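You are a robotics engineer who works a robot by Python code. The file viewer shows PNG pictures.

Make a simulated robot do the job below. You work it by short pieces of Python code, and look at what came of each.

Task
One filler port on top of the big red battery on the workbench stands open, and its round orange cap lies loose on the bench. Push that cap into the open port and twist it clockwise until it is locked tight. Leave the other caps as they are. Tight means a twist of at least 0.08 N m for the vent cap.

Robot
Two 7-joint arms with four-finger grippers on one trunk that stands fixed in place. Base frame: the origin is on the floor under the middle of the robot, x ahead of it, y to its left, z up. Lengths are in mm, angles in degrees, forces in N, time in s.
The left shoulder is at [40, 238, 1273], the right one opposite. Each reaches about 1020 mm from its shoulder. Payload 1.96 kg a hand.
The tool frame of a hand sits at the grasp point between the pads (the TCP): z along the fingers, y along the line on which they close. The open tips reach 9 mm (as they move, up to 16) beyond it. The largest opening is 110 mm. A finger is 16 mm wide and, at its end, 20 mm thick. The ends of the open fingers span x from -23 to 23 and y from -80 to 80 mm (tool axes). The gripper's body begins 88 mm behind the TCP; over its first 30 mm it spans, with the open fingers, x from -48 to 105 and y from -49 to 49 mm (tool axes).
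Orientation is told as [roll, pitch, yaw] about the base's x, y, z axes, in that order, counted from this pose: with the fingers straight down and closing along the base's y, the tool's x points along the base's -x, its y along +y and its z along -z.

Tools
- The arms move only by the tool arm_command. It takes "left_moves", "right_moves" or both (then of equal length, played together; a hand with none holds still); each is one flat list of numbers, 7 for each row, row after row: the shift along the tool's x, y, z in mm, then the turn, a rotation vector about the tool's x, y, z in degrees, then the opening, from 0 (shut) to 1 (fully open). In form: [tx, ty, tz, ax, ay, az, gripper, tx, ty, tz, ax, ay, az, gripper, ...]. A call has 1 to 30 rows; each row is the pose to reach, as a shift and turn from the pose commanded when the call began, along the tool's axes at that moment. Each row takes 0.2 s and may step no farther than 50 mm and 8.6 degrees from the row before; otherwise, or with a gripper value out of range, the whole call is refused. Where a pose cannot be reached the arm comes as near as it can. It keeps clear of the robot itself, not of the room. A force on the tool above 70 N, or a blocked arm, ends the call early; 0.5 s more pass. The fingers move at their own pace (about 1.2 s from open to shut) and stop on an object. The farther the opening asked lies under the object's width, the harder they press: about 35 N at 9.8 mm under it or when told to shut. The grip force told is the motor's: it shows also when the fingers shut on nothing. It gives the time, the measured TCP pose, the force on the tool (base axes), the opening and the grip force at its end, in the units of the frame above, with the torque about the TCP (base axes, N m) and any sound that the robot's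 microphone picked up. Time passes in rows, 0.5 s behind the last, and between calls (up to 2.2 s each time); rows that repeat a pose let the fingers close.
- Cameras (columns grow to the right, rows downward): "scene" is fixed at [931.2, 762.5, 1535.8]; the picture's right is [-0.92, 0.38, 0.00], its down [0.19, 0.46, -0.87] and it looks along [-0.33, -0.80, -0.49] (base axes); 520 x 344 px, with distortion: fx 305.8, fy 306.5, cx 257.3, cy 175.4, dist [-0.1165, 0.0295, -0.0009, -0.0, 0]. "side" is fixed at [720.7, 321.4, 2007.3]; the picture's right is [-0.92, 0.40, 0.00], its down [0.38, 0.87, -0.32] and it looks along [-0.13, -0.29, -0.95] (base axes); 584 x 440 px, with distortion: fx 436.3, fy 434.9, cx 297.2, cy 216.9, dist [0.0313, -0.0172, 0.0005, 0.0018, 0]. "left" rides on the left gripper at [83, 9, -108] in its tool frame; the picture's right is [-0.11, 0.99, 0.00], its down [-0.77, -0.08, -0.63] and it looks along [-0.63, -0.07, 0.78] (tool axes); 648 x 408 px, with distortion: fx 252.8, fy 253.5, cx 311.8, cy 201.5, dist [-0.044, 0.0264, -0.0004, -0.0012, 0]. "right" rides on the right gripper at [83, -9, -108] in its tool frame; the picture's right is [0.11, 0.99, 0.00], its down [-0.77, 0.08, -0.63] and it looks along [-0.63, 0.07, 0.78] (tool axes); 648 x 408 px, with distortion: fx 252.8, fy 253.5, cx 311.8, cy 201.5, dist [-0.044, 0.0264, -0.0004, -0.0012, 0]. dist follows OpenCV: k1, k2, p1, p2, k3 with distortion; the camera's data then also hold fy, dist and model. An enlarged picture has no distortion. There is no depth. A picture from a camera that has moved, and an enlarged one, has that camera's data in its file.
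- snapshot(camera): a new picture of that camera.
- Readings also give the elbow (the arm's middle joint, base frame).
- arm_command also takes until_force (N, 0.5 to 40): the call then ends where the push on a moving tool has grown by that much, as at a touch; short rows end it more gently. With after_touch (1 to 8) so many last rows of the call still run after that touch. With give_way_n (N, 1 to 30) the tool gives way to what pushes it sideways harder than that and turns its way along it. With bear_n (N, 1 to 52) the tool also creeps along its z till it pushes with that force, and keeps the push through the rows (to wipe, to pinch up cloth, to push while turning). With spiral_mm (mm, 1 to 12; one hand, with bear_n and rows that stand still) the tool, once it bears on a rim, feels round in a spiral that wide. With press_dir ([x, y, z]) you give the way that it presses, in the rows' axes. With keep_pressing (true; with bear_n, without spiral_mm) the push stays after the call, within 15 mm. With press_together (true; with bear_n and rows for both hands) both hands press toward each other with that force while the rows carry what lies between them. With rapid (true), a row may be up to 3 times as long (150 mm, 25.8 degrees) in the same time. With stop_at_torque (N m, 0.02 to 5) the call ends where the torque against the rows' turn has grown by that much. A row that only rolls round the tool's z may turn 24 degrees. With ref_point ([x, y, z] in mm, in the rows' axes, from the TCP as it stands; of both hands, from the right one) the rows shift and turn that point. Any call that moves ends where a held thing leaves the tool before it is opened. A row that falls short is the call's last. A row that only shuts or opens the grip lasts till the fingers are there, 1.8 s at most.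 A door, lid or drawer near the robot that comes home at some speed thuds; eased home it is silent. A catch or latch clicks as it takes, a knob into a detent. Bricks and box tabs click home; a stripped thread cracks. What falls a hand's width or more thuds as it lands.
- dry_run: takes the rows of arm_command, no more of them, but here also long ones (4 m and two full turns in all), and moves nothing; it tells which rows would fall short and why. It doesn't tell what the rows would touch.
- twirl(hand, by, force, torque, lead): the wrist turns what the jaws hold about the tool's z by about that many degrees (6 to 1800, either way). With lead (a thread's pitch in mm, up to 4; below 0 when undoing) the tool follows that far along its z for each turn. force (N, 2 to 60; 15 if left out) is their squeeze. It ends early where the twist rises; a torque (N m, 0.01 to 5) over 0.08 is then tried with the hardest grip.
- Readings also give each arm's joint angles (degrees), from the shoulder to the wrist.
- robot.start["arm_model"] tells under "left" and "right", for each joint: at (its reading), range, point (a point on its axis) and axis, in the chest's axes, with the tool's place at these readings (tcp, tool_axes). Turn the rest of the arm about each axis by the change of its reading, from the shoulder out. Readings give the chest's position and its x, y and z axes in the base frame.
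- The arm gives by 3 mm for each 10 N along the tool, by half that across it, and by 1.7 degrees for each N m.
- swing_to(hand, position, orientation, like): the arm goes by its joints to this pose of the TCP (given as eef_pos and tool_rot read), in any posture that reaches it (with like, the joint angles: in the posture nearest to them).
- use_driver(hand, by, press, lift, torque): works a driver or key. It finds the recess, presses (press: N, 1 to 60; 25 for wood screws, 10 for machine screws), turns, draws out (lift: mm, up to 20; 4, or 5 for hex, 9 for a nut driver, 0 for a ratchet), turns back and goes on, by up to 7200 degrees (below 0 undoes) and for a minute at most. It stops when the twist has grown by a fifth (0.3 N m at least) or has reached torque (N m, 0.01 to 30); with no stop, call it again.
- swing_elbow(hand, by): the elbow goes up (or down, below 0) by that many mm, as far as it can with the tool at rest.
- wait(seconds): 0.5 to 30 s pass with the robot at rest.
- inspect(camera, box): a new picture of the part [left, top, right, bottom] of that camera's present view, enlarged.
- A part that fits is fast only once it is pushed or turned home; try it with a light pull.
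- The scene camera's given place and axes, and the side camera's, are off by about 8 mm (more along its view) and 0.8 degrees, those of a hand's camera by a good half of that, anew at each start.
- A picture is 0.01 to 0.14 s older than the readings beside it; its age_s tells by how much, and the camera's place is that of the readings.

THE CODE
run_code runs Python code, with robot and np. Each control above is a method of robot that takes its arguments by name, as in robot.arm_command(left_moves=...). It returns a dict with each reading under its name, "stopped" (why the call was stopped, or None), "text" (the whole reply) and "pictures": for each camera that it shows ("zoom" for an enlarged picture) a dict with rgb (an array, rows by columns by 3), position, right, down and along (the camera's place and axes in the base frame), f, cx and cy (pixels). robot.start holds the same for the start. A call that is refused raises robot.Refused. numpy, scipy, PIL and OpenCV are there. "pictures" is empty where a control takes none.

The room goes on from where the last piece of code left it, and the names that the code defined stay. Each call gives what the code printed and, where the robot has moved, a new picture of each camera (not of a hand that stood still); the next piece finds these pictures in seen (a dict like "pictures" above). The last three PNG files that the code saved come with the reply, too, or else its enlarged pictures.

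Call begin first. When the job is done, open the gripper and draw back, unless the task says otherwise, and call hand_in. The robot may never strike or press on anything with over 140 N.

Request:
begin()

```text
The code runs in /workdir/runs/start0.
t: 0.0
left_eef_pos: [330.9, 152.7, 1379.2]
left_tool_rot: [0.1, 0.1, 5.8]
left_wrist_force: [0.0, 0.5, -0.2]
left_ft_torque: [0.01, 0.02, 0.0]
left_opening: 110.0
left_grip_force: 0.0
left_joint angles: [121.8, 36.2, -67.8, 121.3, -96.4, 137.1, -128.2]
left_elbow: [349.9, 472.9, 1481.8]
right_eef_pos: [351.6, -100.2, 1374.3]
right_tool_rot: [0.0, 0.0, 5.9]
right_wrist_force: [-0.3, 0.3, 0.8]
right_ft_torque: [-0.02, 0.01, -0.01]
right_opening: 110.0
right_grip_force: 0.0
right_joint angles: [119.9, 28.7, -68.4, 117.2, -98.9, 135.1, -136.2]
right_elbow: [381.5, -425.1, 1481.4]
chest position: [-0.4, 0.4, 1273.4]
chest axes: [[1.0, 0.0, 0.0], [0.0, 1.0, 0.0], [0.0, 0.0, 1.0]]
at 0 s; pictures: scene, right, left, side
```

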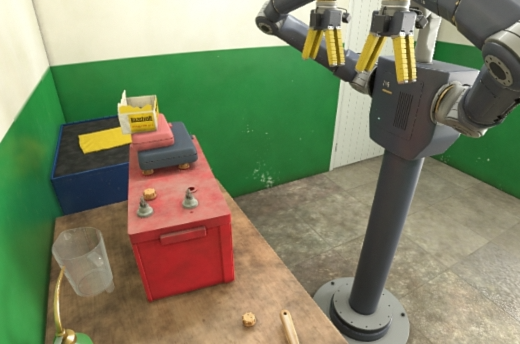

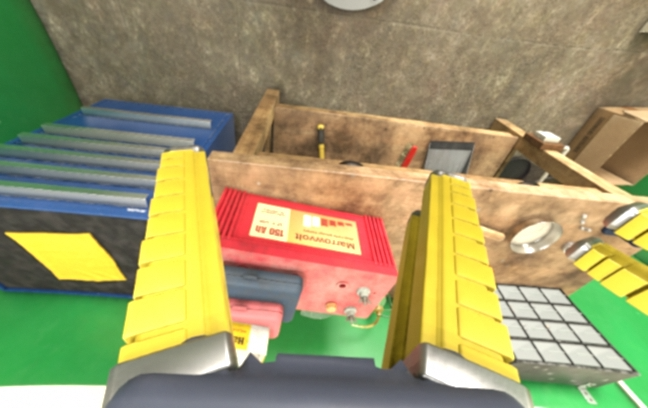

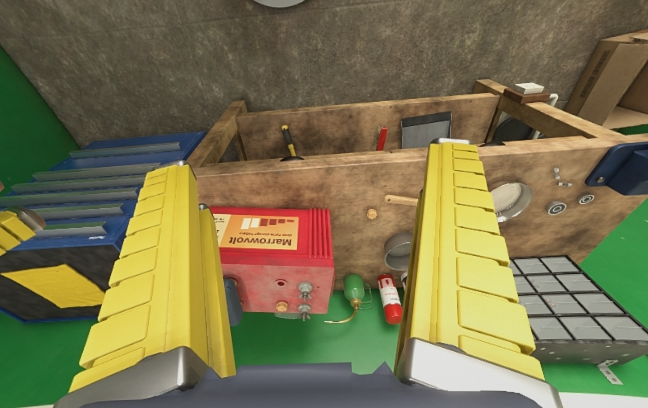

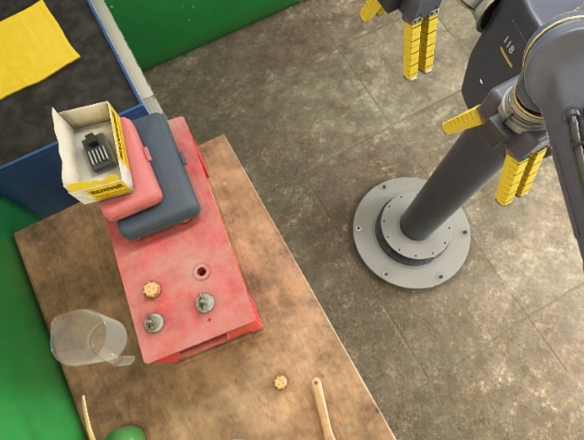

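```python
import json
print(robot.start.keys())
for k,v in robot.start['pictures'].items():
    print(k,{a:(b if a!='rgb' else b.shape) for a,b in v.items()})
print(robot.start['arm_model'])
r=robot.inspect(camera='side',box=[120,240,240,350])
r2=robot.inspect(camera='side',box=[240,345,340,420])
r3=robot.inspect(camera='scene',box=[120,165,220,240])
```

```text
dict_keys(['stopped', 'text', 't', 'left_eef_pos', 'left_tool_rot', 'left_wrist_force', 'left_ft_torque', 'left_opening', 'left_grip_force', 'left_joint angles', 'left_elbow', 'right_eef_pos', 'right_tool_rot', 'right_wrist_force', 'right_ft_torque', 'right_opening', 'right_grip_force', 'right_joint angles', 'right_elbow', 'chest position', 'chest axes', 'pictures', 'arm_model'])
scene {'position': array([ 931.2,  762.5, 1535.8]), 'right': array([-0.9246,  0.381 ,  0.    ]), 'down': array([ 0.188 ,  0.4562, -0.8698]), 'along': array([-0.3314, -0.8042, -0.4934]), 'f': 305.8, 'cx': 257.3, 'cy': 175.4, 'fy': 306.5, 'dist': array([-0.1165,  0.0295, -0.0009, -0.    ,  0.    ]), 'model': 'radial', 'age_s': 0.04, 'rgb': (344, 520, 3)}
right {'position': array([ 268.6, -116.7, 1481.2]), 'right': array([-2.059e-01,  9.785e-01, -6.000e-04]), 'down': array([0.7585, 0.16  , 0.6317]), 'along': array([ 0.6183,  0.1297, -0.7752]), 'f': 252.8, 'cx': 311.8, 'cy': 201.5, 'fy': 253.5, 'dist': array([-0.044 ,  0.0264, -0.0004, -0.0012,  0.    ]), 'model': 'radial', 'age_s': 0.032, 'rgb': (408, 648, 3)}
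left {'position': array([ 246.4,  154.4, 1485.4]), 'right': array([ 7.2e-03,  1.0e+00, -4.0e-04]), 'down': array([ 0.7775, -0.0053,  0.6288]), 'along': array([ 0.6288, -0.0049, -0.7776]), 'f': 252.8, 'cx': 311.8, 'cy': 201.5, 'fy': 253.5, 'dist': array([-0.044 ,  0.0264, -0.0004, -0.0012,  0.    ]), 'model': 'radial', 'age_s': 0.02, 'rgb': (408, 648, 3)}
side {'position': array([ 720.7,  321.4, 2007.3]), 'right': array([-0.9157,  0.4018,  0.    ]), 'down': array([ 0.3812,  0.8689, -0.3157]), 'along': array([-0.1268, -0.2891, -0.9489]), 'f': 436.3, 'cx': 297.2, 'cy': 216.9, 'fy': 434.9, 'dist': array([ 0.0313, -0.0172,  0.0005,  0.0018,  0.    ]), 'model': 'radial', 'age_s': 0.021, 'rgb': (440, 584, 3)}
{'left': {'at': [121.83, 36.17, -67.77, 121.32, -96.37, 137.13, -128.24], 'range': [[-66.0, 170.0], [-23.0, 147.0], [-147.0, 147.0], [2.0, 144.0], [-164.0, 164.0], [-164.0, 164.0], [-172.0, 172.0]], 'point': [[40.0, 161.1, 0.0], [40.0, 238.3, 0.0], [131.1, 316.7, 56.5], [352.3, 474.7, 208.5], [361.9, 374.7, 264.0], [331.4, 153.9, 333.9], [331.4, 153.9, 278.9]], 'axis': [[0.0, -1.0, 0.0], [-0.5273, 0.0, 0.8497], [-0.6859, -0.5902, -0.4257], [0.6778, -0.3054, -0.6688], [0.1304, 0.9452, -0.2994], [0.6228, 0.6017, 0.5001], [0.0001, 0.0, 1.0]], 'slides': [False, False, False, False, False, False, False], 'tcp': [331.4, 153.9, 106.1], 'tool_axes': [[-0.9949, -0.1005, 0.0001], [-0.1005, 0.9949, 0.0], [-0.0001, 0.0, -1.0]]}, 'right': {'at': [119.92, 28.68, -68.41, 117.23, -98.87, 135.11, -136.17], 'range': [[-66.0, 170.0], [-23.0, 147.0], [-147.0, 147.0], [2.0, 144.0], [-164.0, 164.0], [-164.0, 164.0], [-172.0, 172.0]], 'point': [[40.0, -161.1, 0.0], [40.0, -238.3, 0.0], [141.0, -302.0, 58.1], [383.2, -423.7, 211.6], [390.3, -321.6, 263.5], [351.2, -100.9, 329.2], [351.2, -100.9,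 274.2]], 'axis': [[0.0, -1.0, 0.0], [0.4988, 0.0, -0.8667], [0.7604, -0.4799, 0.4376], [-0.6168, -0.3228, 0.7178], [-0.1672, 0.9449, 0.2813], [-0.6593, 0.5615, -0.5], [0.0, 0.0002, -1.0]], 'slides': [False, False, False, False, False, False, False], 'tcp': [351.2, -100.8, 101.4], 'tool_axes': [[-0.995, -0.1002, 0.0], [-0.1002, 0.995, 0.0002], [0.0, 0.0002, -1.0]]}}
at 0 s; pictures: 002_zoom.png, 003_zoom.png, 004_zoom.png
```

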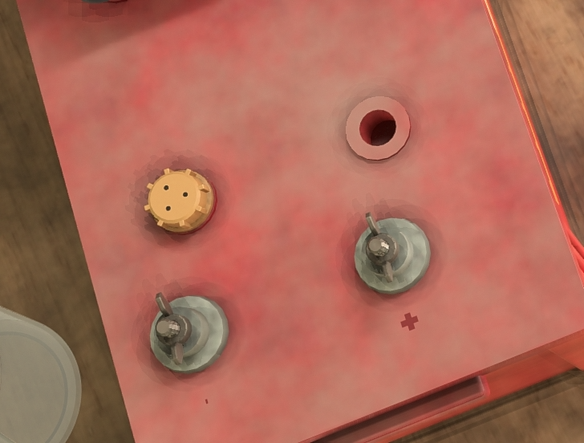

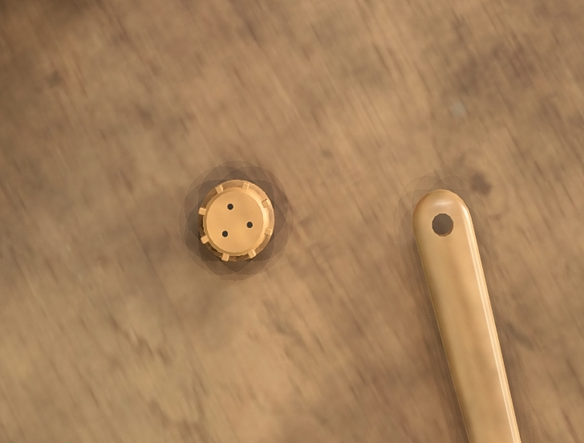

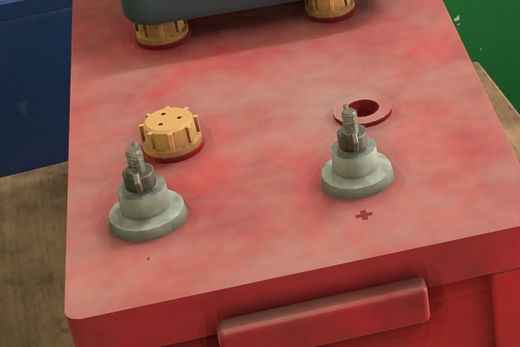

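```python
import cv2
from PIL import Image
from scipy.spatial.transform import Rotation as Rot
def ray(p,u,v):
    d=p.get('dist',None)
    fx=p['f']; fy=p.get('fy',fx)
    K=np.array([[fx,0,p['cx']],[0,fy,p['cy']],[0,0,1.]])
    if d is None: d=np.zeros(5)
    n=cv2.undistortPointsIter(np.array([[[u,v]]],float),K,np.array(d,float),None,None,(3,100,1e-9))[0,0]
    w=n[0]*p['right']+n[1]*p['down']+p['along']
    return np.array(p['position'],float),w/np.linalg.norm(w)
def proj(p,X):
    d=p.get('dist',None)
    if d is None: d=np.zeros(5)
    fx=p['f']; fy=p.get('fy',fx)
    K=np.array([[fx,0,p['cx']],[0,fy,p['cy']],[0,0,1.]])
    Xc=(np.atleast_2d(X)-p['position'])@np.array([p['right'],p['down'],p['along']]).T
    return cv2.projectPoints(Xc.astype(float),np.zeros(3),np.zeros(3),K,np.array(d,float))[0].reshape(-1,2)
def tri(rays):
    A=np.zeros((3,3));b=np.zeros(3)
    for o,d in rays:
        M=np.eye(3)-np.outer(d,d);A+=M;b+=M@o
    X=np.linalg.solve(A,b)
    return X,[round(float(np.linalg.norm(np.cross(X-o,d))),1) for o,d in rays]
def onz(r,z):
    o,d=r; return o+d*(z-o[2])/d[2]
zs=r['pictures']['zoom']; zs2=r2['pictures']['zoom']; zc=r3['pictures']['zoom']
print({a:(b if a!='rgb' else b.shape) for a,b in zs.items()})
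print('port',tri([ray(zs,378,127),ray(zc,362,107)]))
print('cap2',tri([ray(zs,174,198),ray(zc,168,118)]))
print('post+',tri([ray(zs,379,246),ray(zc,349,110)]))
print('post-',tri([ray(zs,169,328),ray(zc,134,149)]))
r4=robot.inspect(camera='scene',box=[225,300,285,340])
r5=robot.inspect(camera='left',box=[345,190,405,240])
r6=robot.inspect(camera='left',box=[260,265,330,325])
```

```text
{'position': array([ 720.7,  321.4, 2007.3]), 'right': array([-0.9157,  0.4018,  0.    ]), 'down': array([ 0.3812,  0.8689, -0.3157]), 'along': array([-0.1268, -0.2891, -0.9489]), 'f': 1755.9, 'cx': 762.5, 'cy': -92.8, 'age_s': 0.021, 'rgb': (443, 584, 3)}
port (array([ 832.68660703,   78.80937388, 1116.50022947]), [2.6, 2.6])
cap2 (array([ 936.10431224,   76.22495523, 1132.49350859]), [2.8, 2.8])
post+ (array([ 847.79410943,  144.07244764, 1155.95111959]), [3.4, 3.4])
post- (array([ 952.58603385,  140.59889447, 1156.12106718]), [4.1, 4.1])
at 0 s; pictures: 005_zoom.png, 006_zoom.png, 007_zoom.png
```

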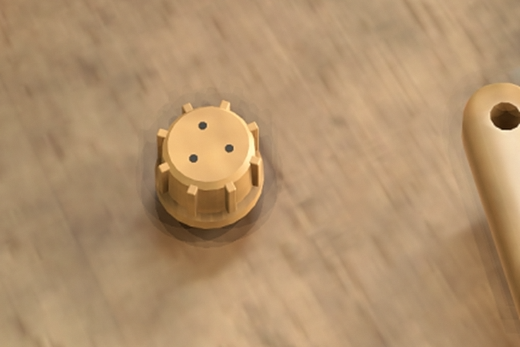

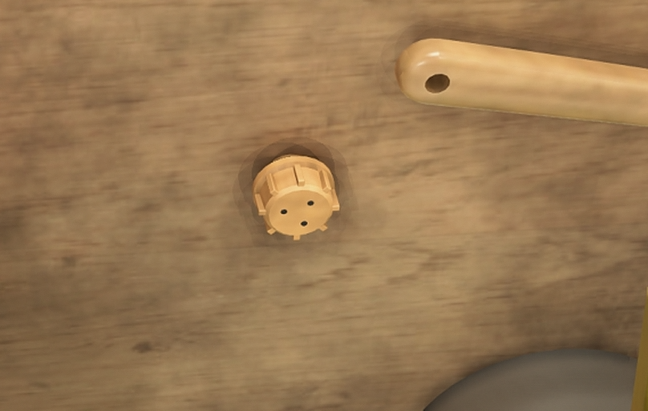

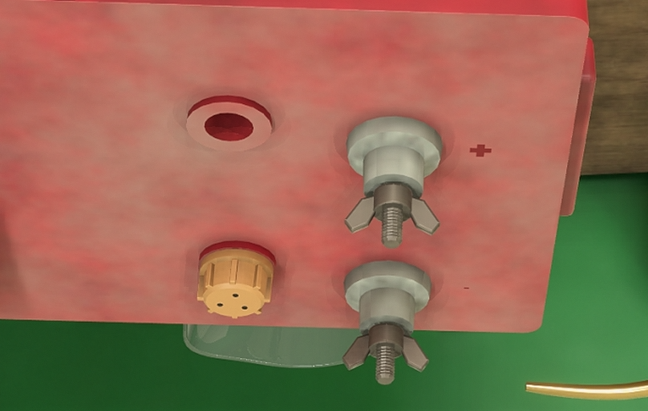

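```python
zc2=r4['pictures']['zoom']; zl=r5['pictures']['zoom']; zl2=r6['pictures']['zoom']
print('captop',tri([ray(zs2,235,222),ray(zc2,208,144),ray(zl,299,213)]))
print('captop side+left',tri([ray(zs2,235,222),ray(zl,299,213)]))
print('port',tri([ray(zs,378,127),ray(zc,362,107),ray(zl2,229,126)]))
print('port sl',tri([ray(zs,378,127),ray(zl2,229,126)]))
print('cap2',tri([ray(zs,174,198),ray(zc,168,118),ray(zl2,233,303)]))
print('post+',tri([ray(zs,379,246),ray(zc,349,110),ray(zl2,392,241)]))
print('post-',tri([ray(zs,169,328),ray(zc,134,149),ray(zl2,385,379)]))
print('handle hole',tri([ray(zs2,442,224),ray(zc2,506,116),ray(zl,437,83)]))
print(robot.start['text'])
```

```text
captop (array([778.49661582, 342.78007325, 900.03546111]), [4.8, 1.7, 3.5])
captop side+left (array([777.22100967, 342.98763397, 901.01263348]), [4.1, 4.1])
port (array([ 831.75870495,   71.60260196, 1107.87990838]), [5.5, 4.8, 3.9])
port sl (array([ 831.98869952,   72.14686753, 1103.41434009]), [3.7, 3.7])
cap2 (array([ 936.67845207,   67.4305965 , 1123.46377918]), [6.7, 4.8, 4.8])
post+ (array([ 847.19452035,  136.48261262, 1147.12463949]), [6.7, 5.3, 4.6])
post- (array([ 953.59535124,  132.08158959, 1147.33965225]), [7.7, 5.5, 5.2])
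handle hole (array([701.78696602, 377.05814831, 916.43859462]), [4.0, 0.9, 3.3])
t: 0.0
left_eef_pos: [330.9, 152.7, 1379.2]
left_tool_rot: [0.1, 0.1, 5.8]
left_wrist_force: [0.0, 0.5, -0.2]
left_ft_torque: [0.01, 0.02, 0.0]
left_opening: 110.0
left_grip_force: 0.0
left_joint angles: [121.8, 36.2, -67.8, 121.3, -96.4, 137.1, -128.2]
left_elbow: [349.9, 472.9, 1481.8]
right_eef_pos: [351.6, -100.2, 1374.3]
right_tool_rot: [0.0, 0.0, 5.9]
right_wrist_force: [-0.3, 0.3, 0.8]
right_ft_torque: [-0.02, 0.01, -0.01]
right_opening: 110.0
right_grip_force: 0.0
right_joint angles: [119.9, 28.7, -68.4, 117.2, -98.9, 135.1, -136.2]
right_elbow: [381.5, -425.1, 1481.4]
chest position: [-0.4, 0.4, 1273.4]
chest axes: [[1.0, 0.0, 0.0], [0.0, 1.0, 0.0], [0.0, 0.0, 1.0]]
at 0 s; pictures: none, as the robot has not moved
```

```python
R0=np.diag([-1.,1,-1])
def Rm(rpy): return Rot.from_euler('xyz',rpy,degrees=True).as_matrix()@R0
def rpy_of(R): return Rot.from_matrix(R@R0.T).as_euler('xyz',degrees=True)
print(Rm(robot.start['left_tool_rot']))
a=robot.inspect(camera='scene',box=[290,0,440,100])
b=robot.inspect(camera='side',box=[340,0,584,220])
P=np.array(robot.start['left_eef_pos']);Rc=Rm(robot.start['left_tool_rot'])
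def row(P,Rc,Pt,Rt,g):
    return list(Rc.T@(np.array(Pt)-P))+list(Rot.from_matrix(Rc.T@Rt).as_rotvec(degrees=True))+[g]
for Pt,rp in [([778,343,895],[0,0,0]),([832,72,1120],[0,0,0]),([832,72,1120],[0,-8,-12]),([832,72,1120],[0,-15,-12])]:
    d=robot.dry_run(left_moves=[float(x) for x in row(P,Rc,Pt,Rm(rp),1)])
    print(Pt,rp,d['text'])
```

```text
[[-0.99487919 -0.10105311 -0.00191277]
 [-0.10105614  0.9948795   0.00156002]
 [ 0.00174533  0.00174533 -0.99999695]]
[778, 343, 895] [0, 0, 0] left hand would fall short: row 1 (row 1: joint 7 at its end (1 is at the shoulder); short by 82.0 mm and 0.0 degrees; another posture of the arm reaches the last pose)
[832, 72, 1120] [0, 0, 0] left hand would fall short: row 1 (row 1: joint 7 at its end (1 is at the shoulder); short by 93.0 mm and 1.0 degrees; no clear posture reaches the last pose from here; it does with the tool turned by [0.0, -30.0, 0.0] degrees about the base axes)
[832, 72, 1120] [0, -8, -12] left hand would fall short: row 1 (row 1: joint 7 at its end (1 is at the shoulder); short by 91.0 mm and 4.0 degrees; another posture of the arm reaches the last pose)
[832, 72, 1120] [0, -15, -12] left hand would fall short: row 1 (row 1: joint 7 at its end (1 is at the shoulder); short by 36.0 mm and 1.0 degrees; another posture of the arm reaches the last pose)
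at 0 s; pictures: scene, side, 008_zoom.png, 009_zoom.png
```

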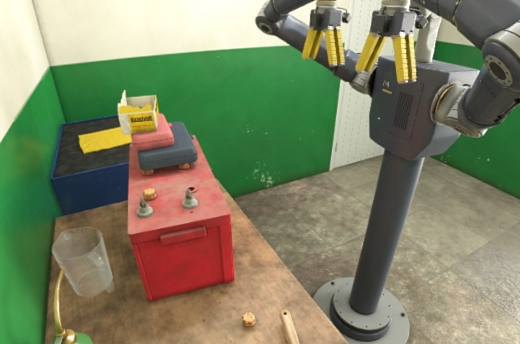

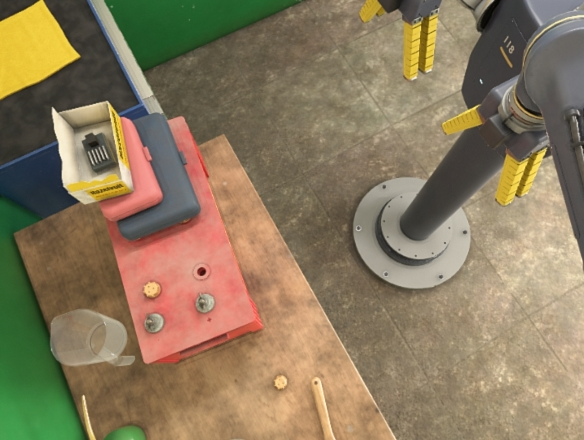

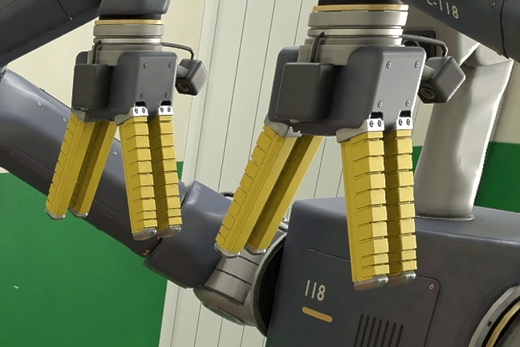

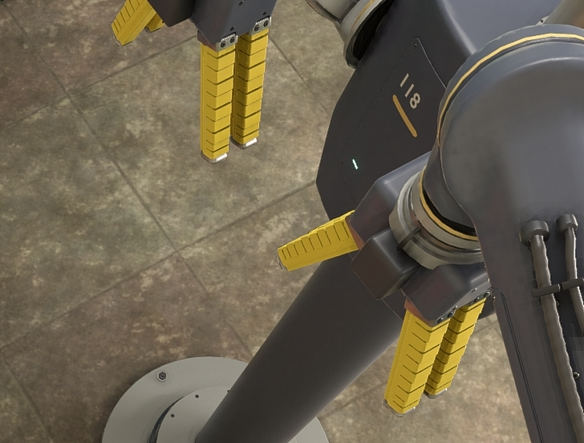

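```python
from scipy.optimize import least_squares
AM=robot.start['arm_model']; CH=np.array(robot.start['chest position'])
def fk(q,hand='left',allp=False):
    m=AM[hand]; T=np.eye(4); pts=[]
    for i in range(7):
        a=np.array(m['axis'][i]);a/=np.linalg.norm(a);p=np.array(m['point'][i])
        pts.append(T[:3,:3]@p+T[:3,3]+CH)
        Ri=Rot.from_rotvec(a*np.radians(q[i]-m['at'][i])).as_matrix()
        Ti=np.eye(4);Ti[:3,:3]=Ri;Ti[:3,3]=p-Ri@p
        T=T@Ti
    X=T[:3,:3]@np.array(m['tcp'])+T[:3,3]+CH
    R=T[:3,:3]@np.array(m['tool_axes']).T
    return (X,R,np.array(pts)) if allp else (X,R)
def ik(Pt,Rt,q0,hand='left',w=0.01,margin=2):
    rg=np.array(AM[hand]['range']); q0=np.clip(q0,rg[:,0]+margin+.01,rg[:,1]-margin-.01)
    def f(q):
        X,R=fk(q,hand)
        return np.r_[X-Pt,4*Rot.from_matrix(R@Rt.T).as_rotvec(degrees=True),w*(q-q0)]
    s=least_squares(f,q0,bounds=(rg[:,0]+margin,rg[:,1]-margin))
    e=f(s.x)
    return s.x,np.linalg.norm(e[:3]),np.linalg.norm(e[3:6])/4
q0=np.array(robot.start['left_joint angles'])
print(fk(q0,allp=True))
# max wrist reach
for e in [2,10,20,30,40,60]:
    q=q0.copy();q[3]=e
    X,R,pts=fk(q,allp=True); print(e,np.linalg.norm(pts[5]-pts[1]), np.linalg.norm(X-pts[5]))
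rng=np.random.default_rng(0)
rg=np.array(AM['left']['range'])
for Pt,rp in [([778,343,895],[0,0,0]),([832,72,1120],[0,0,0]),([832,72,1120],[0,-8,-12]),([832,72,1120],[0,-15,-12])]:
    print(Pt,rp)
    for k in range(6):
        s=ik(np.array(Pt),Rm(rp),q0 if k==0 else rng.uniform(rg[:,0],rg[:,1]))
        print('  ',np.round(s[0]),round(s[1],1),round(s[2],1),np.round(fk(s[0],allp=True)[2][3]))
```

```text
(array([ 331.39323511,  154.36708538, 1379.32825414]), array([[-9.94748666e-01, -1.01986806e-01, -2.28874567e-04],
       [-1.01986667e-01,  9.94748546e-01, -5.47482139e-04],
       [ 2.84018598e-04, -5.31314966e-04, -9.99999829e-01]]), array([[  39.6       ,  161.5       , 1273.4       ],
       [  39.6       ,  238.7       , 1273.4       ],
       [ 130.69466733,  317.15611811, 1329.83065758],
       [ 351.91562636,  475.29119381, 1481.65959131],
       [ 361.65787856,  375.30842372, 1537.16584508],
       [ 331.42259276,  154.49177161, 1607.12821813],
       [ 331.41550466,  154.46166447, 1552.12822682]]))
2 787.0045875045728 227.79999999999998
10 788.79164174417 227.8000000000001
20 785.7067589016458 227.8
30 776.7373636097686 227.8
40 761.9550714790921 227.79999999999998
60 715.4717235989444 227.79999999999998
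[778, 343, 895] [0, 0, 0]
   [  93.   27. -127.   57.  -90.   68. -170.] 14.9 6.9 [ 446.  418. 1272.]
   [ 62.  14. -18.  41. 160. 124. 138.] 0.0 0.0 [ 434.  336. 1095.]
   [  93.   -2.  145.   41. -119.  -71.   -4.] 0.0 0.0 [ 483.  240. 1270.]
   [ 87.  -8. 119.  41. -87. -82.  -6.] 0.0 0.0 [ 481.  208. 1234.]
   [-64. 145.  21.  82. -43.  35. 170.] 116.6 19.2 [ 385.  483. 1407.]
   [  67.   22.  -52.   41. -162.  112.  154.] 0.0 0.0 [ 435.  381. 1132.]
[832, 72, 1120] [0, 0, 0]
   [ 104.    3. -119.   41.  -90.   91. -170.] 22.8 8.8 [ 474.  234. 1365.]
   [ 104.    3. -119.   41.  -90.   91. -170.] 22.8 8.8 [ 474.  234. 1365.]
   [ 104.    3. -119.   41.  -90.   91. -170.] 22.8 8.8 [ 474.  234. 1365.]
   [ 104.    3. -119.   41.  -90.   91. -170.] 22.8 8.8 [ 474.  234. 1365.]
   [ 104.    3. -119.   41.  -90.   91. -170.] 22.8 8.8 [ 474.  234. 1365.]
   [  92.  -10.  -29.   10.   70. -120.   55.] 12.3 3.0 [ 472.  148. 1314.]
[832, 72, 1120] [0, -8, -12]
   [ 107.    7. -120.   52.  -90.   79. -170.] 18.5 8.1 [ 469.  263. 1383.]
   [-64. 145.  59.  92. 116. -51.  53.] 143.1 25.1 [ 388.  469. 1424.]
   [ 107.    7. -121.   52.  -90.   79. -170.] 18.5 8.1 [ 469.  263. 1383.]
   [-64. 145.  54.  83. -63.  50. 170.] 148.4 31.1 [ 388.  470. 1422.]
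   [ 89. -21.  54.  26.  85. 118. 128.] 0.0 0.0 [ 463.  105. 1283.]
   [ 94. -12.  21.   4. 125. 110. 144.] 3.2 0.8 [ 471.  155. 1333.]
[832, 72, 1120] [0, -15, -12]
   [ 107.    8. -120.   53.  -90.   75. -170.] 8.1 3.6 [ 468.  269. 1384.]
   [  96.  -21.  145.   11.   -4.   81. -170.] 61.6 29.6 [ 460.   98. 1293.]
   [  76.   -7.  -16.   44.   62. -132.   54.] 0.0 0.0 [ 473.  176. 1200.]
   [  77.  -21.   25.   44.   16. -128.   33.] 0.0 0.0 [ 454.   93. 1211.]
   [ 109.   -2. -145.   38.  -56.   75.  170.] 4.8 2.0 [ 465.  203. 1393.]
   [ 77. -21.  26.  44. 105. 128. 122.] 0.0 0.0 [ 454.   93. 1211.]
at 0 s; pictures: none, as the robot has not moved
```

```python
def Rl(lean,yaw): return Rm([0,-lean,yaw])
print(Rl(12,0))
for seed in ([107,8,-120,53,90,-75,10],[90,15,-70,45,40,-90,30],[80,10,-40,45,10,-110,20],[107,8,-120,53,-90,75,-170]):
    print('seed',seed)
    q=np.array(seed,float)
    for Pt,lean,yaw in [([778,343,1000],13,10),([778,343,895],13,10),([832,72,1120],13,30),([832,72,1120],13,-12),([832,72,1120],13,-55)]:
        q,e1,e2=ik(np.array(Pt),Rl(lean,yaw),q,w=0.02)
        print('  ',Pt,yaw,np.round(q),round(e1,1),round(e2,1),np.round(fk(q,allp=True)[2][3]))
s=robot.arm_command(left_moves=[0,0,0,0,0,0,0.27])
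print(s['text'])
a=robot.inspect(camera='scene',box=[355,30,425,100])
b=robot.inspect(camera='right',box=[540,190,648,300])
c=robot.inspect(camera='left',box=[200,110,440,290])
```

```text
[[-0.9781476   0.          0.20791169]
 [ 0.          1.          0.        ]
 [-0.20791169  0.         -0.9781476 ]]
seed [107, 8, -120, 53, 90, -75, 10]
   [778, 343, 1000] 10 [ 102.   33. -124.   66.  121.  -69.   60.] 0.0 0.0 [ 423.  453. 1333.]
   [778, 343, 895] 10 [  92.   30. -125.   61.  116.  -61.   57.] 0.0 0.0 [ 436.  439. 1269.]
   [832, 72, 1120] 30 [ 102.   -3. -120.   31.  140.  -95.   89.] 0.0 0.0 [ 474.  190. 1351.]
   [832, 72, 1120] -12 [ 101.    5. -110.   40.  133.  -89.   48.] 0.0 0.0 [ 477.  243. 1350.]
   [832, 72, 1120] -55 [ 97.   4. -99.  31. 137. -96.   0.] 0.0 0.0 [ 480.  236. 1324.]
seed [90, 15, -70, 45, 40, -90, 30]
   [778, 343, 1000] 10 [  75.   35.  -67.   66.   98. -106.   71.] 0.0 0.0 [ 411.  466. 1186.]
   [778, 343, 895] 10 [ 67.  33. -68.  61.  89. -94.  64.] 0.0 0.0 [ 404.  452. 1135.]
   [832, 72, 1120] 30 [  90.   -2.  -69.   31.   99. -116.   98.] 0.0 0.0 [ 481.  195. 1287.]
   [832, 72, 1120] -12 [  87.    4.  -63.   40.  100. -113.   57.] 0.0 0.0 [ 483.  239. 1268.]
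   [832, 72, 1120] -55 [  88.    2.  -57.   31.  104. -114.    8.] 0.0 0.0 [ 483.  226. 1274.]
seed [80, 10, -40, 45, 10, -110, 20]
   [778, 343, 1000] 10 [  59.   -3.   23.   66.   31. -138.   41.] 0.0 0.0 [ 435.  227. 1073.]
   [778, 343, 895] 10 [  52.    0.   17.   61.   29. -122.   36.] 0.0 0.0 [ 406.  251. 1023.]
   [832, 72, 1120] 30 [  82.  -19.   16.   31.   17. -127.   81.] 0.0 0.0 [ 462.  107. 1244.]
   [832, 72, 1120] -12 [  78.  -17.   13.   40.   31. -131.   41.] 0.0 0.0 [ 463.  120. 1215.]
   [832, 72, 1120] -55 [  82.  -12.   12.   31.   42. -129.   -0.] 0.0 0.0 [ 474.  151. 1245.]
seed [107, 8, -120, 53, -90, 75, -170]
   [778, 343, 1000] 10 [ 103.   32. -127.   66.  -94.   68. -158.] 0.0 0.0 [ 424.  450. 1339.]
   [778, 343, 895] 10 [  93.   30. -126.   61.  -95.   60. -155.] 0.0 0.0 [ 437.  437. 1272.]
   [832, 72, 1120] 30 [ 103.   -3. -126.   31.  -91.   92. -148.] 0.0 0.0 [ 472.  186. 1357.]
   [832, 72, 1120] -12 [ 107.    7. -120.   53.  -90.   76. -170.] 11.0 4.9 [ 469.  267. 1383.]
   [832, 72, 1120] -55 [ 116.   12. -135.   79.  -90.   42. -170.] 43.3 24.7 [ 444.  305. 1445.]
t: 1.4
left_eef_pos: [330.9, 152.8, 1379.1]
left_tool_rot: [0.1, 0.2, 5.8]
left_wrist_force: [-0.2, 0.2, -0.7]
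left_mean force: [0.18, 0.17, 0.06]
left_ft_torque: [-0.01, 0.0, 0.01]
left_opening: 30.8
left_grip_force: 3.8
left_joint angles: [121.8, 36.2, -67.8, 121.3, -96.4, 137.1, -128.3]
left_elbow: [351.8, 475.7, 1480.2]
right_eef_pos: [351.6, -100.2, 1374.4]
right_tool_rot: [0.0, 0.0, 5.8]
right_wrist_force: [-0.2, -0.4, -0.4]
right_mean force: [0.02, 0.12, -0.05]
right_ft_torque: [0.03, 0.01, -0.04]
right_opening: 110.0
right_grip_force: 0.0
right_joint angles: [119.9, 28.7, -68.4, 117.2, -98.9, 135.1, -136.2]
right_elbow: [381.5, -425.1, 1481.4]
left joints allow a turn about the tool's z of: [40.0, -310.0]
chest position: [-0.4, 0.4, 1273.4]
chest axes: [[1.0, 0.0, 0.0], [0.0, 1.0, 0.0], [0.0, 0.0, 1.0]]
at 1 s; pictures: scene, left, side, 016_zoom.png, 017_zoom.png, 018_zoom.png
```

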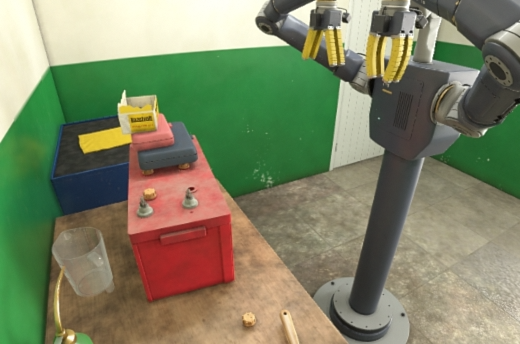

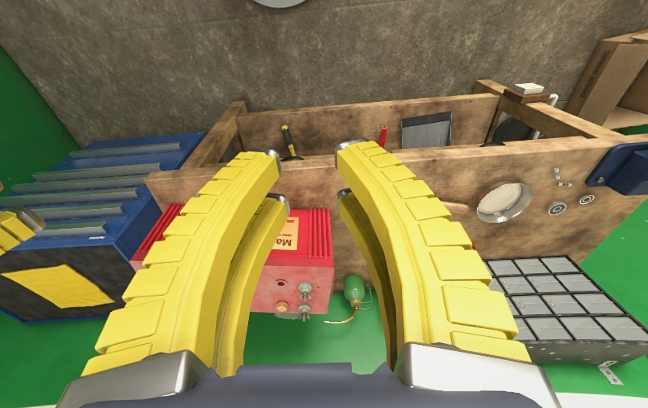

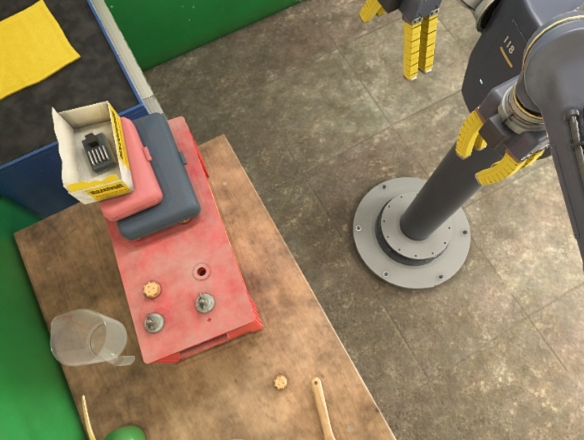

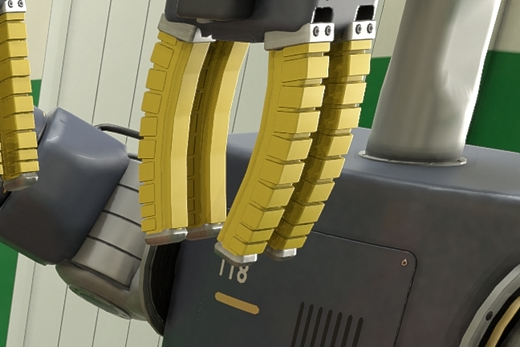

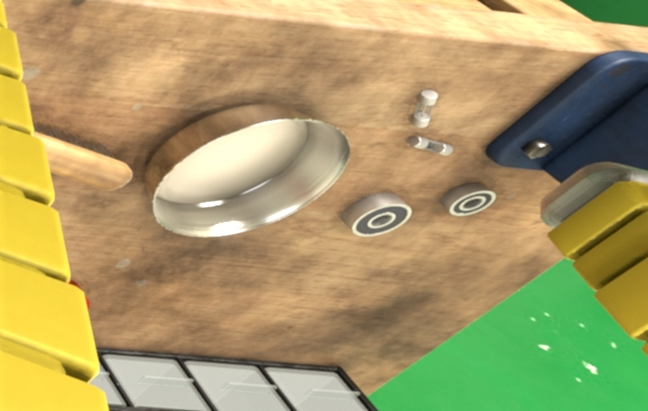

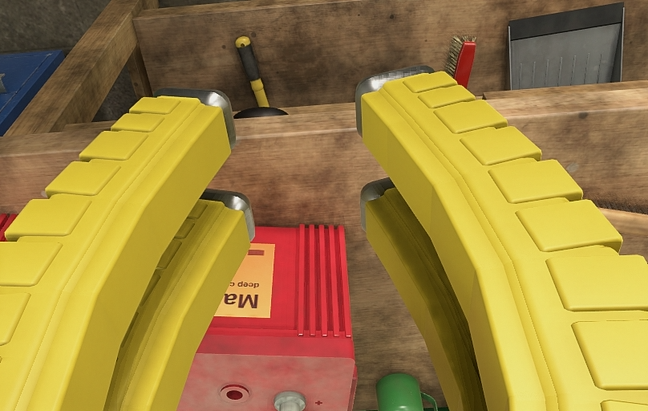

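```python
S=robot.start['pictures']
qA=np.array(s['left_joint angles'])
for Pt,lean,yaw in [([650,330,1330],13,0),([700,330,1330],40,0),([750,330,1400],70,0)]:
  for seed in ([100,20,-110,60,120,-80,50],[85,30,-70,70,90,-100,60]):
    qB,e1,e2=ik(np.array(Pt),Rl(lean,yaw),np.array(seed,float),w=0.02)
    path=np.array([fk(qA+(qB-qA)*t)[0] for t in np.linspace(0,1,21)])
    u=(path[-1]-path[0]);u/=np.linalg.norm(u)
    dev=np.linalg.norm(np.cross(path-path[0],u),axis=1).max()
    print(Pt,lean,np.round(qB),round(e1,1),'dev',round(dev),'min',np.round(path.min(0)),'max',np.round(path.max(0)))
a=robot.inspect(camera='scene',box=[100,80,240,200])
b=robot.inspect(camera='side',box=[40,90,240,260])
```

```text
[650, 330, 1330] 13 [ 133.   41. -119.   84.  145. -103.   68.] 0.0 dev 374 min [ 298.  -40. 1330.] max [ 754.  330. 1634.]
[650, 330, 1330] 13 [ 116.   44.  -90.   84.  143. -125.   84.] 0.0 dev 396 min [ 301.  -22. 1330.] max [ 749.  330. 1686.]
[700, 330, 1330] 40 [ 125.   50. -106.   98.  108.  -84.   74.] 0.0 dev 329 min [ 303.  -17. 1330.] max [ 735.  330. 1615.]
[700, 330, 1330] 40 [ 100.   49.  -69.   98.  106. -110.   81.] 0.0 dev 360 min [ 304.   -5. 1330.] max [ 739.  330. 1675.]
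[750, 330, 1400] 70 [112.  53. -89. 103.  70. -73.  81.] 0.0 dev 288 min [ 321.   -3. 1378.] max [ 751.  330. 1611.]
[750, 330, 1400] 70 [ 89.  48. -55. 103.  71. -91.  73.] 0.0 dev 323 min [3.150e+02 1.000e+00 1.379e+03] max [ 752.  330. 1669.]
at 1 s; pictures: 020_zoom.png, 021_zoom.png
```

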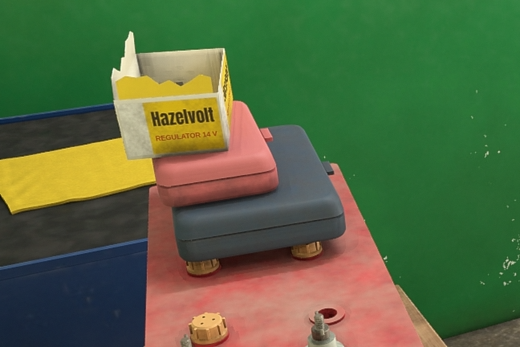

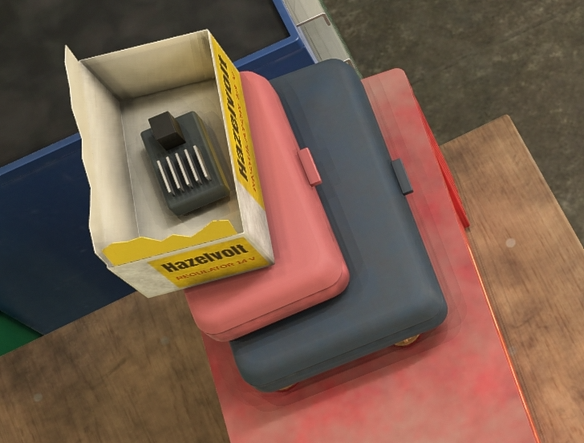

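```python
W=[qA,np.array([118,50,-85,105,-90,85,-120.]),np.array([108,55,-90,100,-70,20,-90.]),np.array([108,55,-90,100,60,-25,0.]),np.array([112,50,-95,92,115,-80,60.])]
for i in range(1,len(W)):
    path=np.array([fk(W[i-1]+(W[i]-W[i-1])*t)[0] for t in np.linspace(0,1,21)])
    u=(path[-1]-path[0]);u/=np.linalg.norm(u)
    dev=np.linalg.norm(np.cross(path-path[0],u),axis=1).max()
    X,R,pts=fk(W[i],allp=True)
    print(i,np.round(X),np.round(rpy_of(R)),'z',np.round(R[:,2],2),'elbow',np.round(pts[3]),'wrist',np.round(pts[5]),'dev',round(dev),np.round(path.min(0)),np.round(path.max(0)))
za=a['pictures']['zoom'];zb=b['pictures']['zoom']
print('blue corner',tri([ray(za,340,205),ray(zb,440,315)]))
print('box top corner',tri([ray(za,228,98),ray(zb,262,210)]))
print('box flap',tri([ray(za,131,33),ray(zb,66,46)]))
```

```text
1 [ 568.  173. 1374.] [-38.  -4.  26.] z [ 0.32 -0.53 -0.78] elbow [ 312.  556. 1421.] wrist [ 495.  295. 1552.] dev 23 [ 331.  140. 1374.] [ 568.  173. 1379.]
2 [ 706.  189. 1425.] [-85.  17.  41.] z [ 0.64 -0.76 -0.08] elbow [ 307.  582. 1360.] wrist [ 560.  363. 1442.] dev 23 [ 568.  159. 1374.] [ 706.  189. 1425.]
3 [ 757.  248. 1435.] [  88.  -36. -119.] z [ 0.86 -0.5  -0.03] elbow [ 307.  582. 1360.] wrist [ 560.  363. 1442.] dev 66 [ 700.  183. 1425.] [ 757.  248. 1496.]
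4 [ 718.  300. 1278.] [-11. -34.  -3.] z [ 0.54 -0.23 -0.81] elbow [ 328.  556. 1387.] wrist [ 595.  352. 1462.] dev 32 [ 718.  248. 1278.] [ 772.  300. 1435.]
blue corner (array([ 791.24998669,  -25.69007346, 1173.8036447 ]), [2.8, 2.8])
box top corner (array([ 874.40154241, -112.16393335, 1268.74380524]), [4.2, 4.2])
box flap (array([ 955.9716902 , -269.06409404, 1305.67087021]), [2.5, 2.5])
at 1 s; pictures: none, as the robot has not moved
```

```python
def brief(s,h='left'):
    print('t',s['t'],'pos',s[h+'_eef_pos'],'rot',s[h+'_tool_rot'],'F',s.get(h+'_mean force',s[h+'_wrist_force']),'T',s[h+'_ft_torque'],'open',s[h+'_opening'],s[h+'_grip_force'],'q',s[h+'_joint angles'],'stop',s['stopped'])
for i in range(1,len(W)):
    X,R=fk(W[i])
    try:
        s=robot.swing_to(hand='left',position=[float(x) for x in X],orientation=[float(x) for x in rpy_of(R)],like=[float(x) for x in W[i]])
    except robot.Refused as e:
        print('refused',i,e);break
    brief(s)
    if s['stopped']: break
print(s['text'])
```

```text
t 3.4 pos [566.9, 173.1, 1374.1] rot [-38.1, -4.0, 25.5] F [-0.1, 1.0, -0.1] T [-0.01, 0.03, 0.01] open 31.2 3.7 q [116.6, 49.9, -82.9, 104.9, -91.2, 86.7, -120.3] stop None
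t 6.0 pos [705.8, 188.8, 1425.5] rot [-85.5, 16.7, 41.4] F [0.9, -1.3, -0.4] T [0.0, 0.03, 0.02] open 31.2 4.2 q [121.0, 53.8, -109.0, 100.0, -35.1, 11.5, -115.3] stop None
t 9.9 pos [757.7, 249.0, 1435.2] rot [88.0, -36.0, -119.3] F [0.9, 0.2, 0.0] T [-0.03, -0.02, 0.0] open 31.2 3.7 q [124.7, 52.9, -114.8, 99.9, 33.7, -14.2, 30.1] stop None
t 12.7 pos [717.3, 301.1, 1278.1] rot [-11.1, -34.2, -3.8] F [-0.4, -0.9, -0.1] T [-0.04, 0.0, 0.02] open 31.2 3.3 q [111.7, 50.0, -94.5, 91.9, 115.1, -80.6, 59.8] stop None
t: 12.7
left_eef_pos: [717.3, 301.1, 1278.1]
left_tool_rot: [-11.1, -34.2, -3.8]
left_wrist_force: [-0.4, -0.9, -0.1]
left_ft_torque: [-0.04, 0.0, 0.02]
left_opening: 31.2
left_grip_force: 3.3
left_joint angles: [111.7, 50.0, -94.5, 91.9, 115.1, -80.6, 59.8]
left_elbow: [328.8, 555.6, 1383.7]
right_eef_pos: [351.8, -100.1, 1374.3]
right_tool_rot: [0.0, 0.0, 5.9]
right_wrist_force: [0.7, -0.6, 0.4]
right_ft_torque: [0.01, 0.02, 0.05]
right_opening: 110.0
right_grip_force: 0.0
right_joint angles: [119.9, 28.7, -68.4, 117.2, -98.9, 135.1, -136.2]
right_elbow: [381.5, -425.1, 1481.4]
chest position: [-0.3, 0.5, 1273.4]
chest axes: [[1.0, 0.0, -0.0001], [0.0, 1.0, -0.0001], [0.0001, 0.0001, 1.0]]
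at 13 s; pictures: scene, left, side
```

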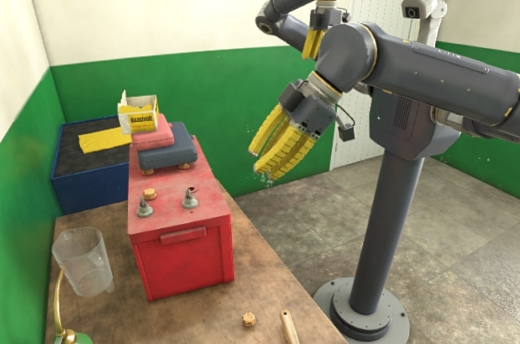

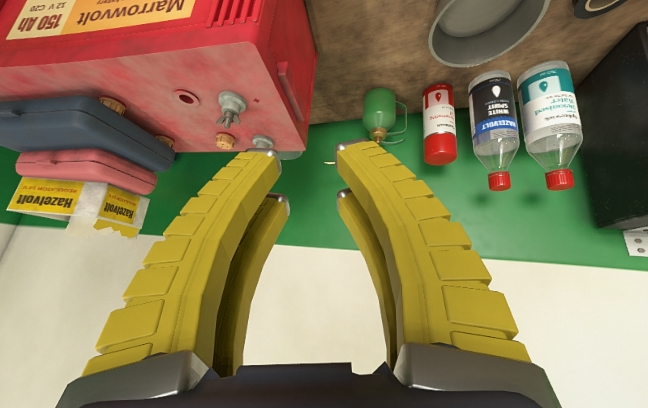

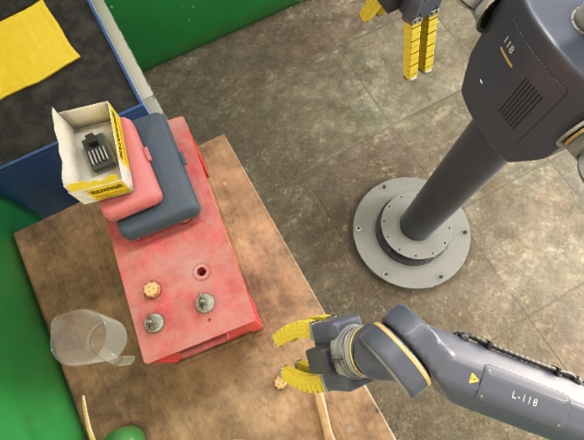

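```python
last=s
G={'left':0.27,'right':1.0}
def cur(h='left'):
    return np.array(last[h+'_eef_pos'],float),Rm(last[h+'_tool_rot'])
def rows_to(Pt,Rt,g,h='left',step=30,astep=6,hold=0,P=None,R=None):
    if P is None: P,R=cur(h)
    d=R.T@(np.array(Pt,float)-P); rv=Rot.from_matrix(R.T@Rt).as_rotvec(degrees=True)
    n=int(max(1,np.ceil(np.linalg.norm(d)/step),np.ceil(np.linalg.norm(rv)/astep)))
    out=[]
    for i in list(range(1,n+1))+[n]*hold: out+=list(d*i/n)+list(rv*i/n)+[g]
    return [float(x) for x in out]
def go(Pt,Rt=None,g=None,h='left',step=30,astep=6,hold=0,dry=True,**kw):
    global last
    if Rt is None: Rt=cur(h)[1]
    if g is None: g=G[h]
    rw=rows_to(Pt,Rt,g,h,step,astep,hold)
    if dry:
        d=robot.dry_run(**{h+'_moves':rw})
        if 'short' in d['text']:
            print('DRY:',d['text']); return None
    G[h]=g
    last=robot.arm_command(**{h+'_moves':rw},**kw); brief(last,h)
    ex=[l for l in last['text'].split('\n') if not l.startswith(('t:','left_','right_','chest'))]
    if ex: print('   ',ex)
    return last
def zoom_at(cam,X,half,p=None):
    if p is None: p=robot.snapshot(camera=cam)['pictures'][cam]
    u,v=proj(p,X)[0]; H,Wd=p['rgb'].shape[:2]
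    hw=half*Wd/H
    l=int(np.clip(u-hw,0,Wd-2*hw));t=int(np.clip(v-half,0,H-2*half))
    return robot.inspect(camera=cam,box=[l,t,int(l+2*hw),int(t+2*half)])['pictures']['zoom']
PORT=np.array([832,72,1108.])
go([800,150,1260],Rl(13,-12),g=0.6)
v1=zoom_at('left',PORT+[20,25,10],60)
go([815,72,1205],Rl(13,-12),g=0.6)
v2=zoom_at('left',PORT+[20,25,10],80)
```

```text
t 14.5 pos [802.8, 149.9, 1259.5] rot [0.0, -13.0, -11.8] F [-0.1, -0.6, -0.2] T [0.0, 0.05, 0.0] open 66.8 2.4 q [109.7, 14.7, -99.5, 47.9, 136.0, -105.9, 54.5] stop None
    ["left joints allow a turn about the tool's z of: [240.0, -130.0]"]
t 15.9 pos [813.7, 71.7, 1205.2] rot [0.1, -13.1, -11.8] F [0.6, 1.1, -0.6] T [0.01, 0.0, -0.04] open 66.8 2.4 q [105.0, 6.7, -99.0, 43.1, 131.5, -101.3, 55.7] stop None
    ["left joints allow a turn about the tool's z of: [240.0, -130.0]"]
at 16 s; pictures: scene, left, side, 030_zoom.png, 034_zoom.png
```

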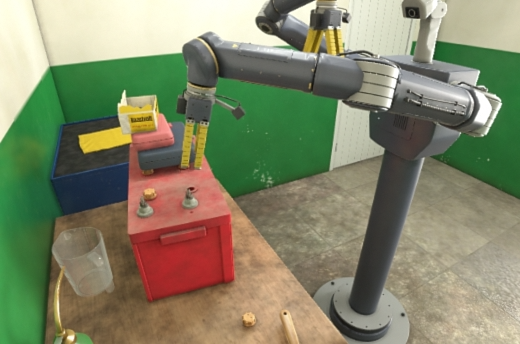

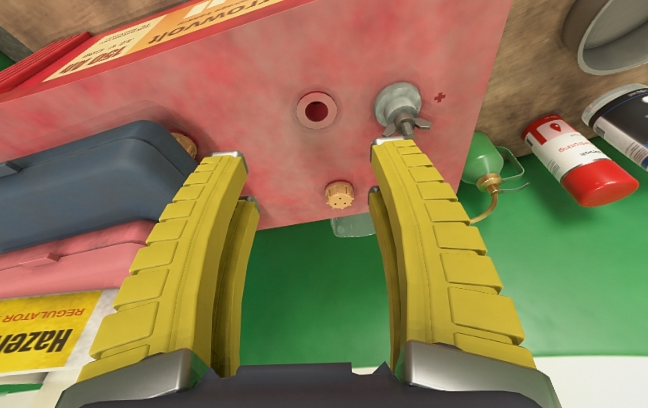

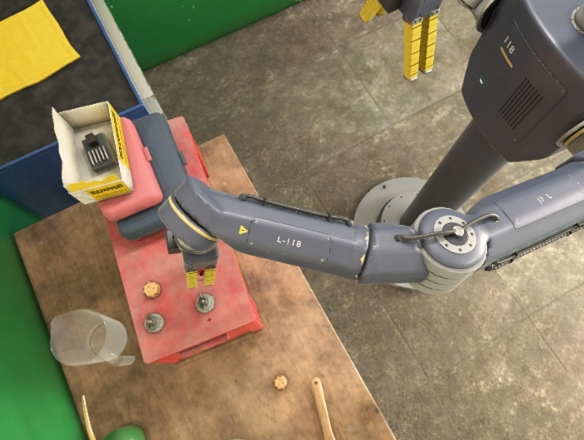

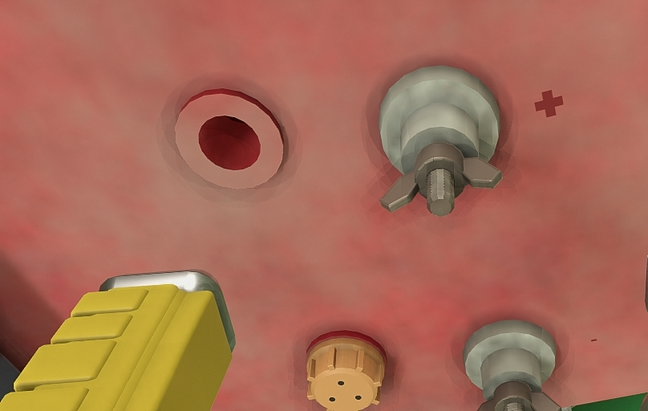

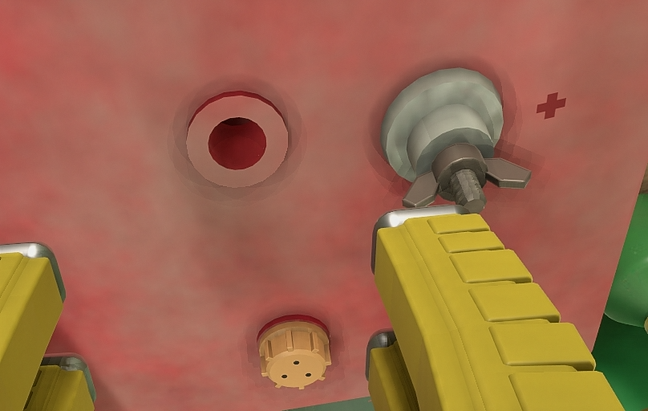

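```python
VIEWS=[]
print('port',tri([ray(v1,229,143),ray(v2,237,143)]))
print('plus',tri([ray(v1,549,103),ray(v2,551,105)]))
print('wingL',tri([ray(v1,385,205),ray(v2,407,203)]))
print('wingR',tri([ray(v1,498,181),ray(v2,527,182)]))
print('post top',tri([ray(v1,441,207),ray(v2,474,205)]))
go([815,72,1205],Rl(13,25),g=0.8)
v3=zoom_at('left',PORT+[25,25,10],90)
go([815,72,1205],Rl(13,-55),g=0.8)
v4=zoom_at('left',PORT+[25,25,10],90)
go([770,90,1205],Rl(0,-12),g=0.8)
v5=zoom_at('left',PORT+[25,25,10],80)
```

```text
port (array([ 825.81133407,   74.86852928, 1108.06058233]), [0.4, 0.4])
plus (array([ 845.40090728,  171.96824606, 1106.46394049]), [0.1, 0.1])
wingL (array([ 841.48499559,  121.37311966, 1139.28563375]), [0.3, 0.3])
wingR (array([ 843.48852526,  154.51246527, 1140.74462538]), [0.0, 0.0])
post top (array([ 841.44776845,  138.2698095 , 1147.48264224]), [0.4, 0.4])
t 17.7 pos [815.6, 72.2, 1205.4] rot [-0.4, -13.0, 25.1] F [-1.2, 0.7, 0.4] T [-0.01, -0.02, 0.02] open 88.2 1.8 q [107.2, 1.1, -108.7, 36.7, 136.7, -104.3, 91.3] stop None
    ["left joints allow a turn about the tool's z of: [270.0, -90.0]"]
t 20.9 pos [814.4, 71.3, 1205.5] rot [-0.2, -13.0, -55.6] F [-0.7, -0.5, -0.6] T [0.03, -0.02, -0.02] open 88.2 1.9 q [100.9, 5.4, -86.9, 33.8, 133.6, -109.1, 9.1] stop None
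    ["left joints allow a turn about the tool's z of: [190.0, -170.0]"]
t 22.9 pos [771.6, 90.2, 1205.4] rot [0.1, 0.0, -11.4] F [-0.8, 0.2, 0.8] T [0.0, 0.01, 0.03] open 88.2 1.5 q [105.8, 5.8, -101.2, 39.8, 147.2, -118.3, 61.9] stop None
    ["left joints allow a turn about the tool's z of: [260.0, -120.0]"]
at 23 s; pictures: scene, left, side, 039_zoom.png, 043_zoom.png, 047_zoom.png
```

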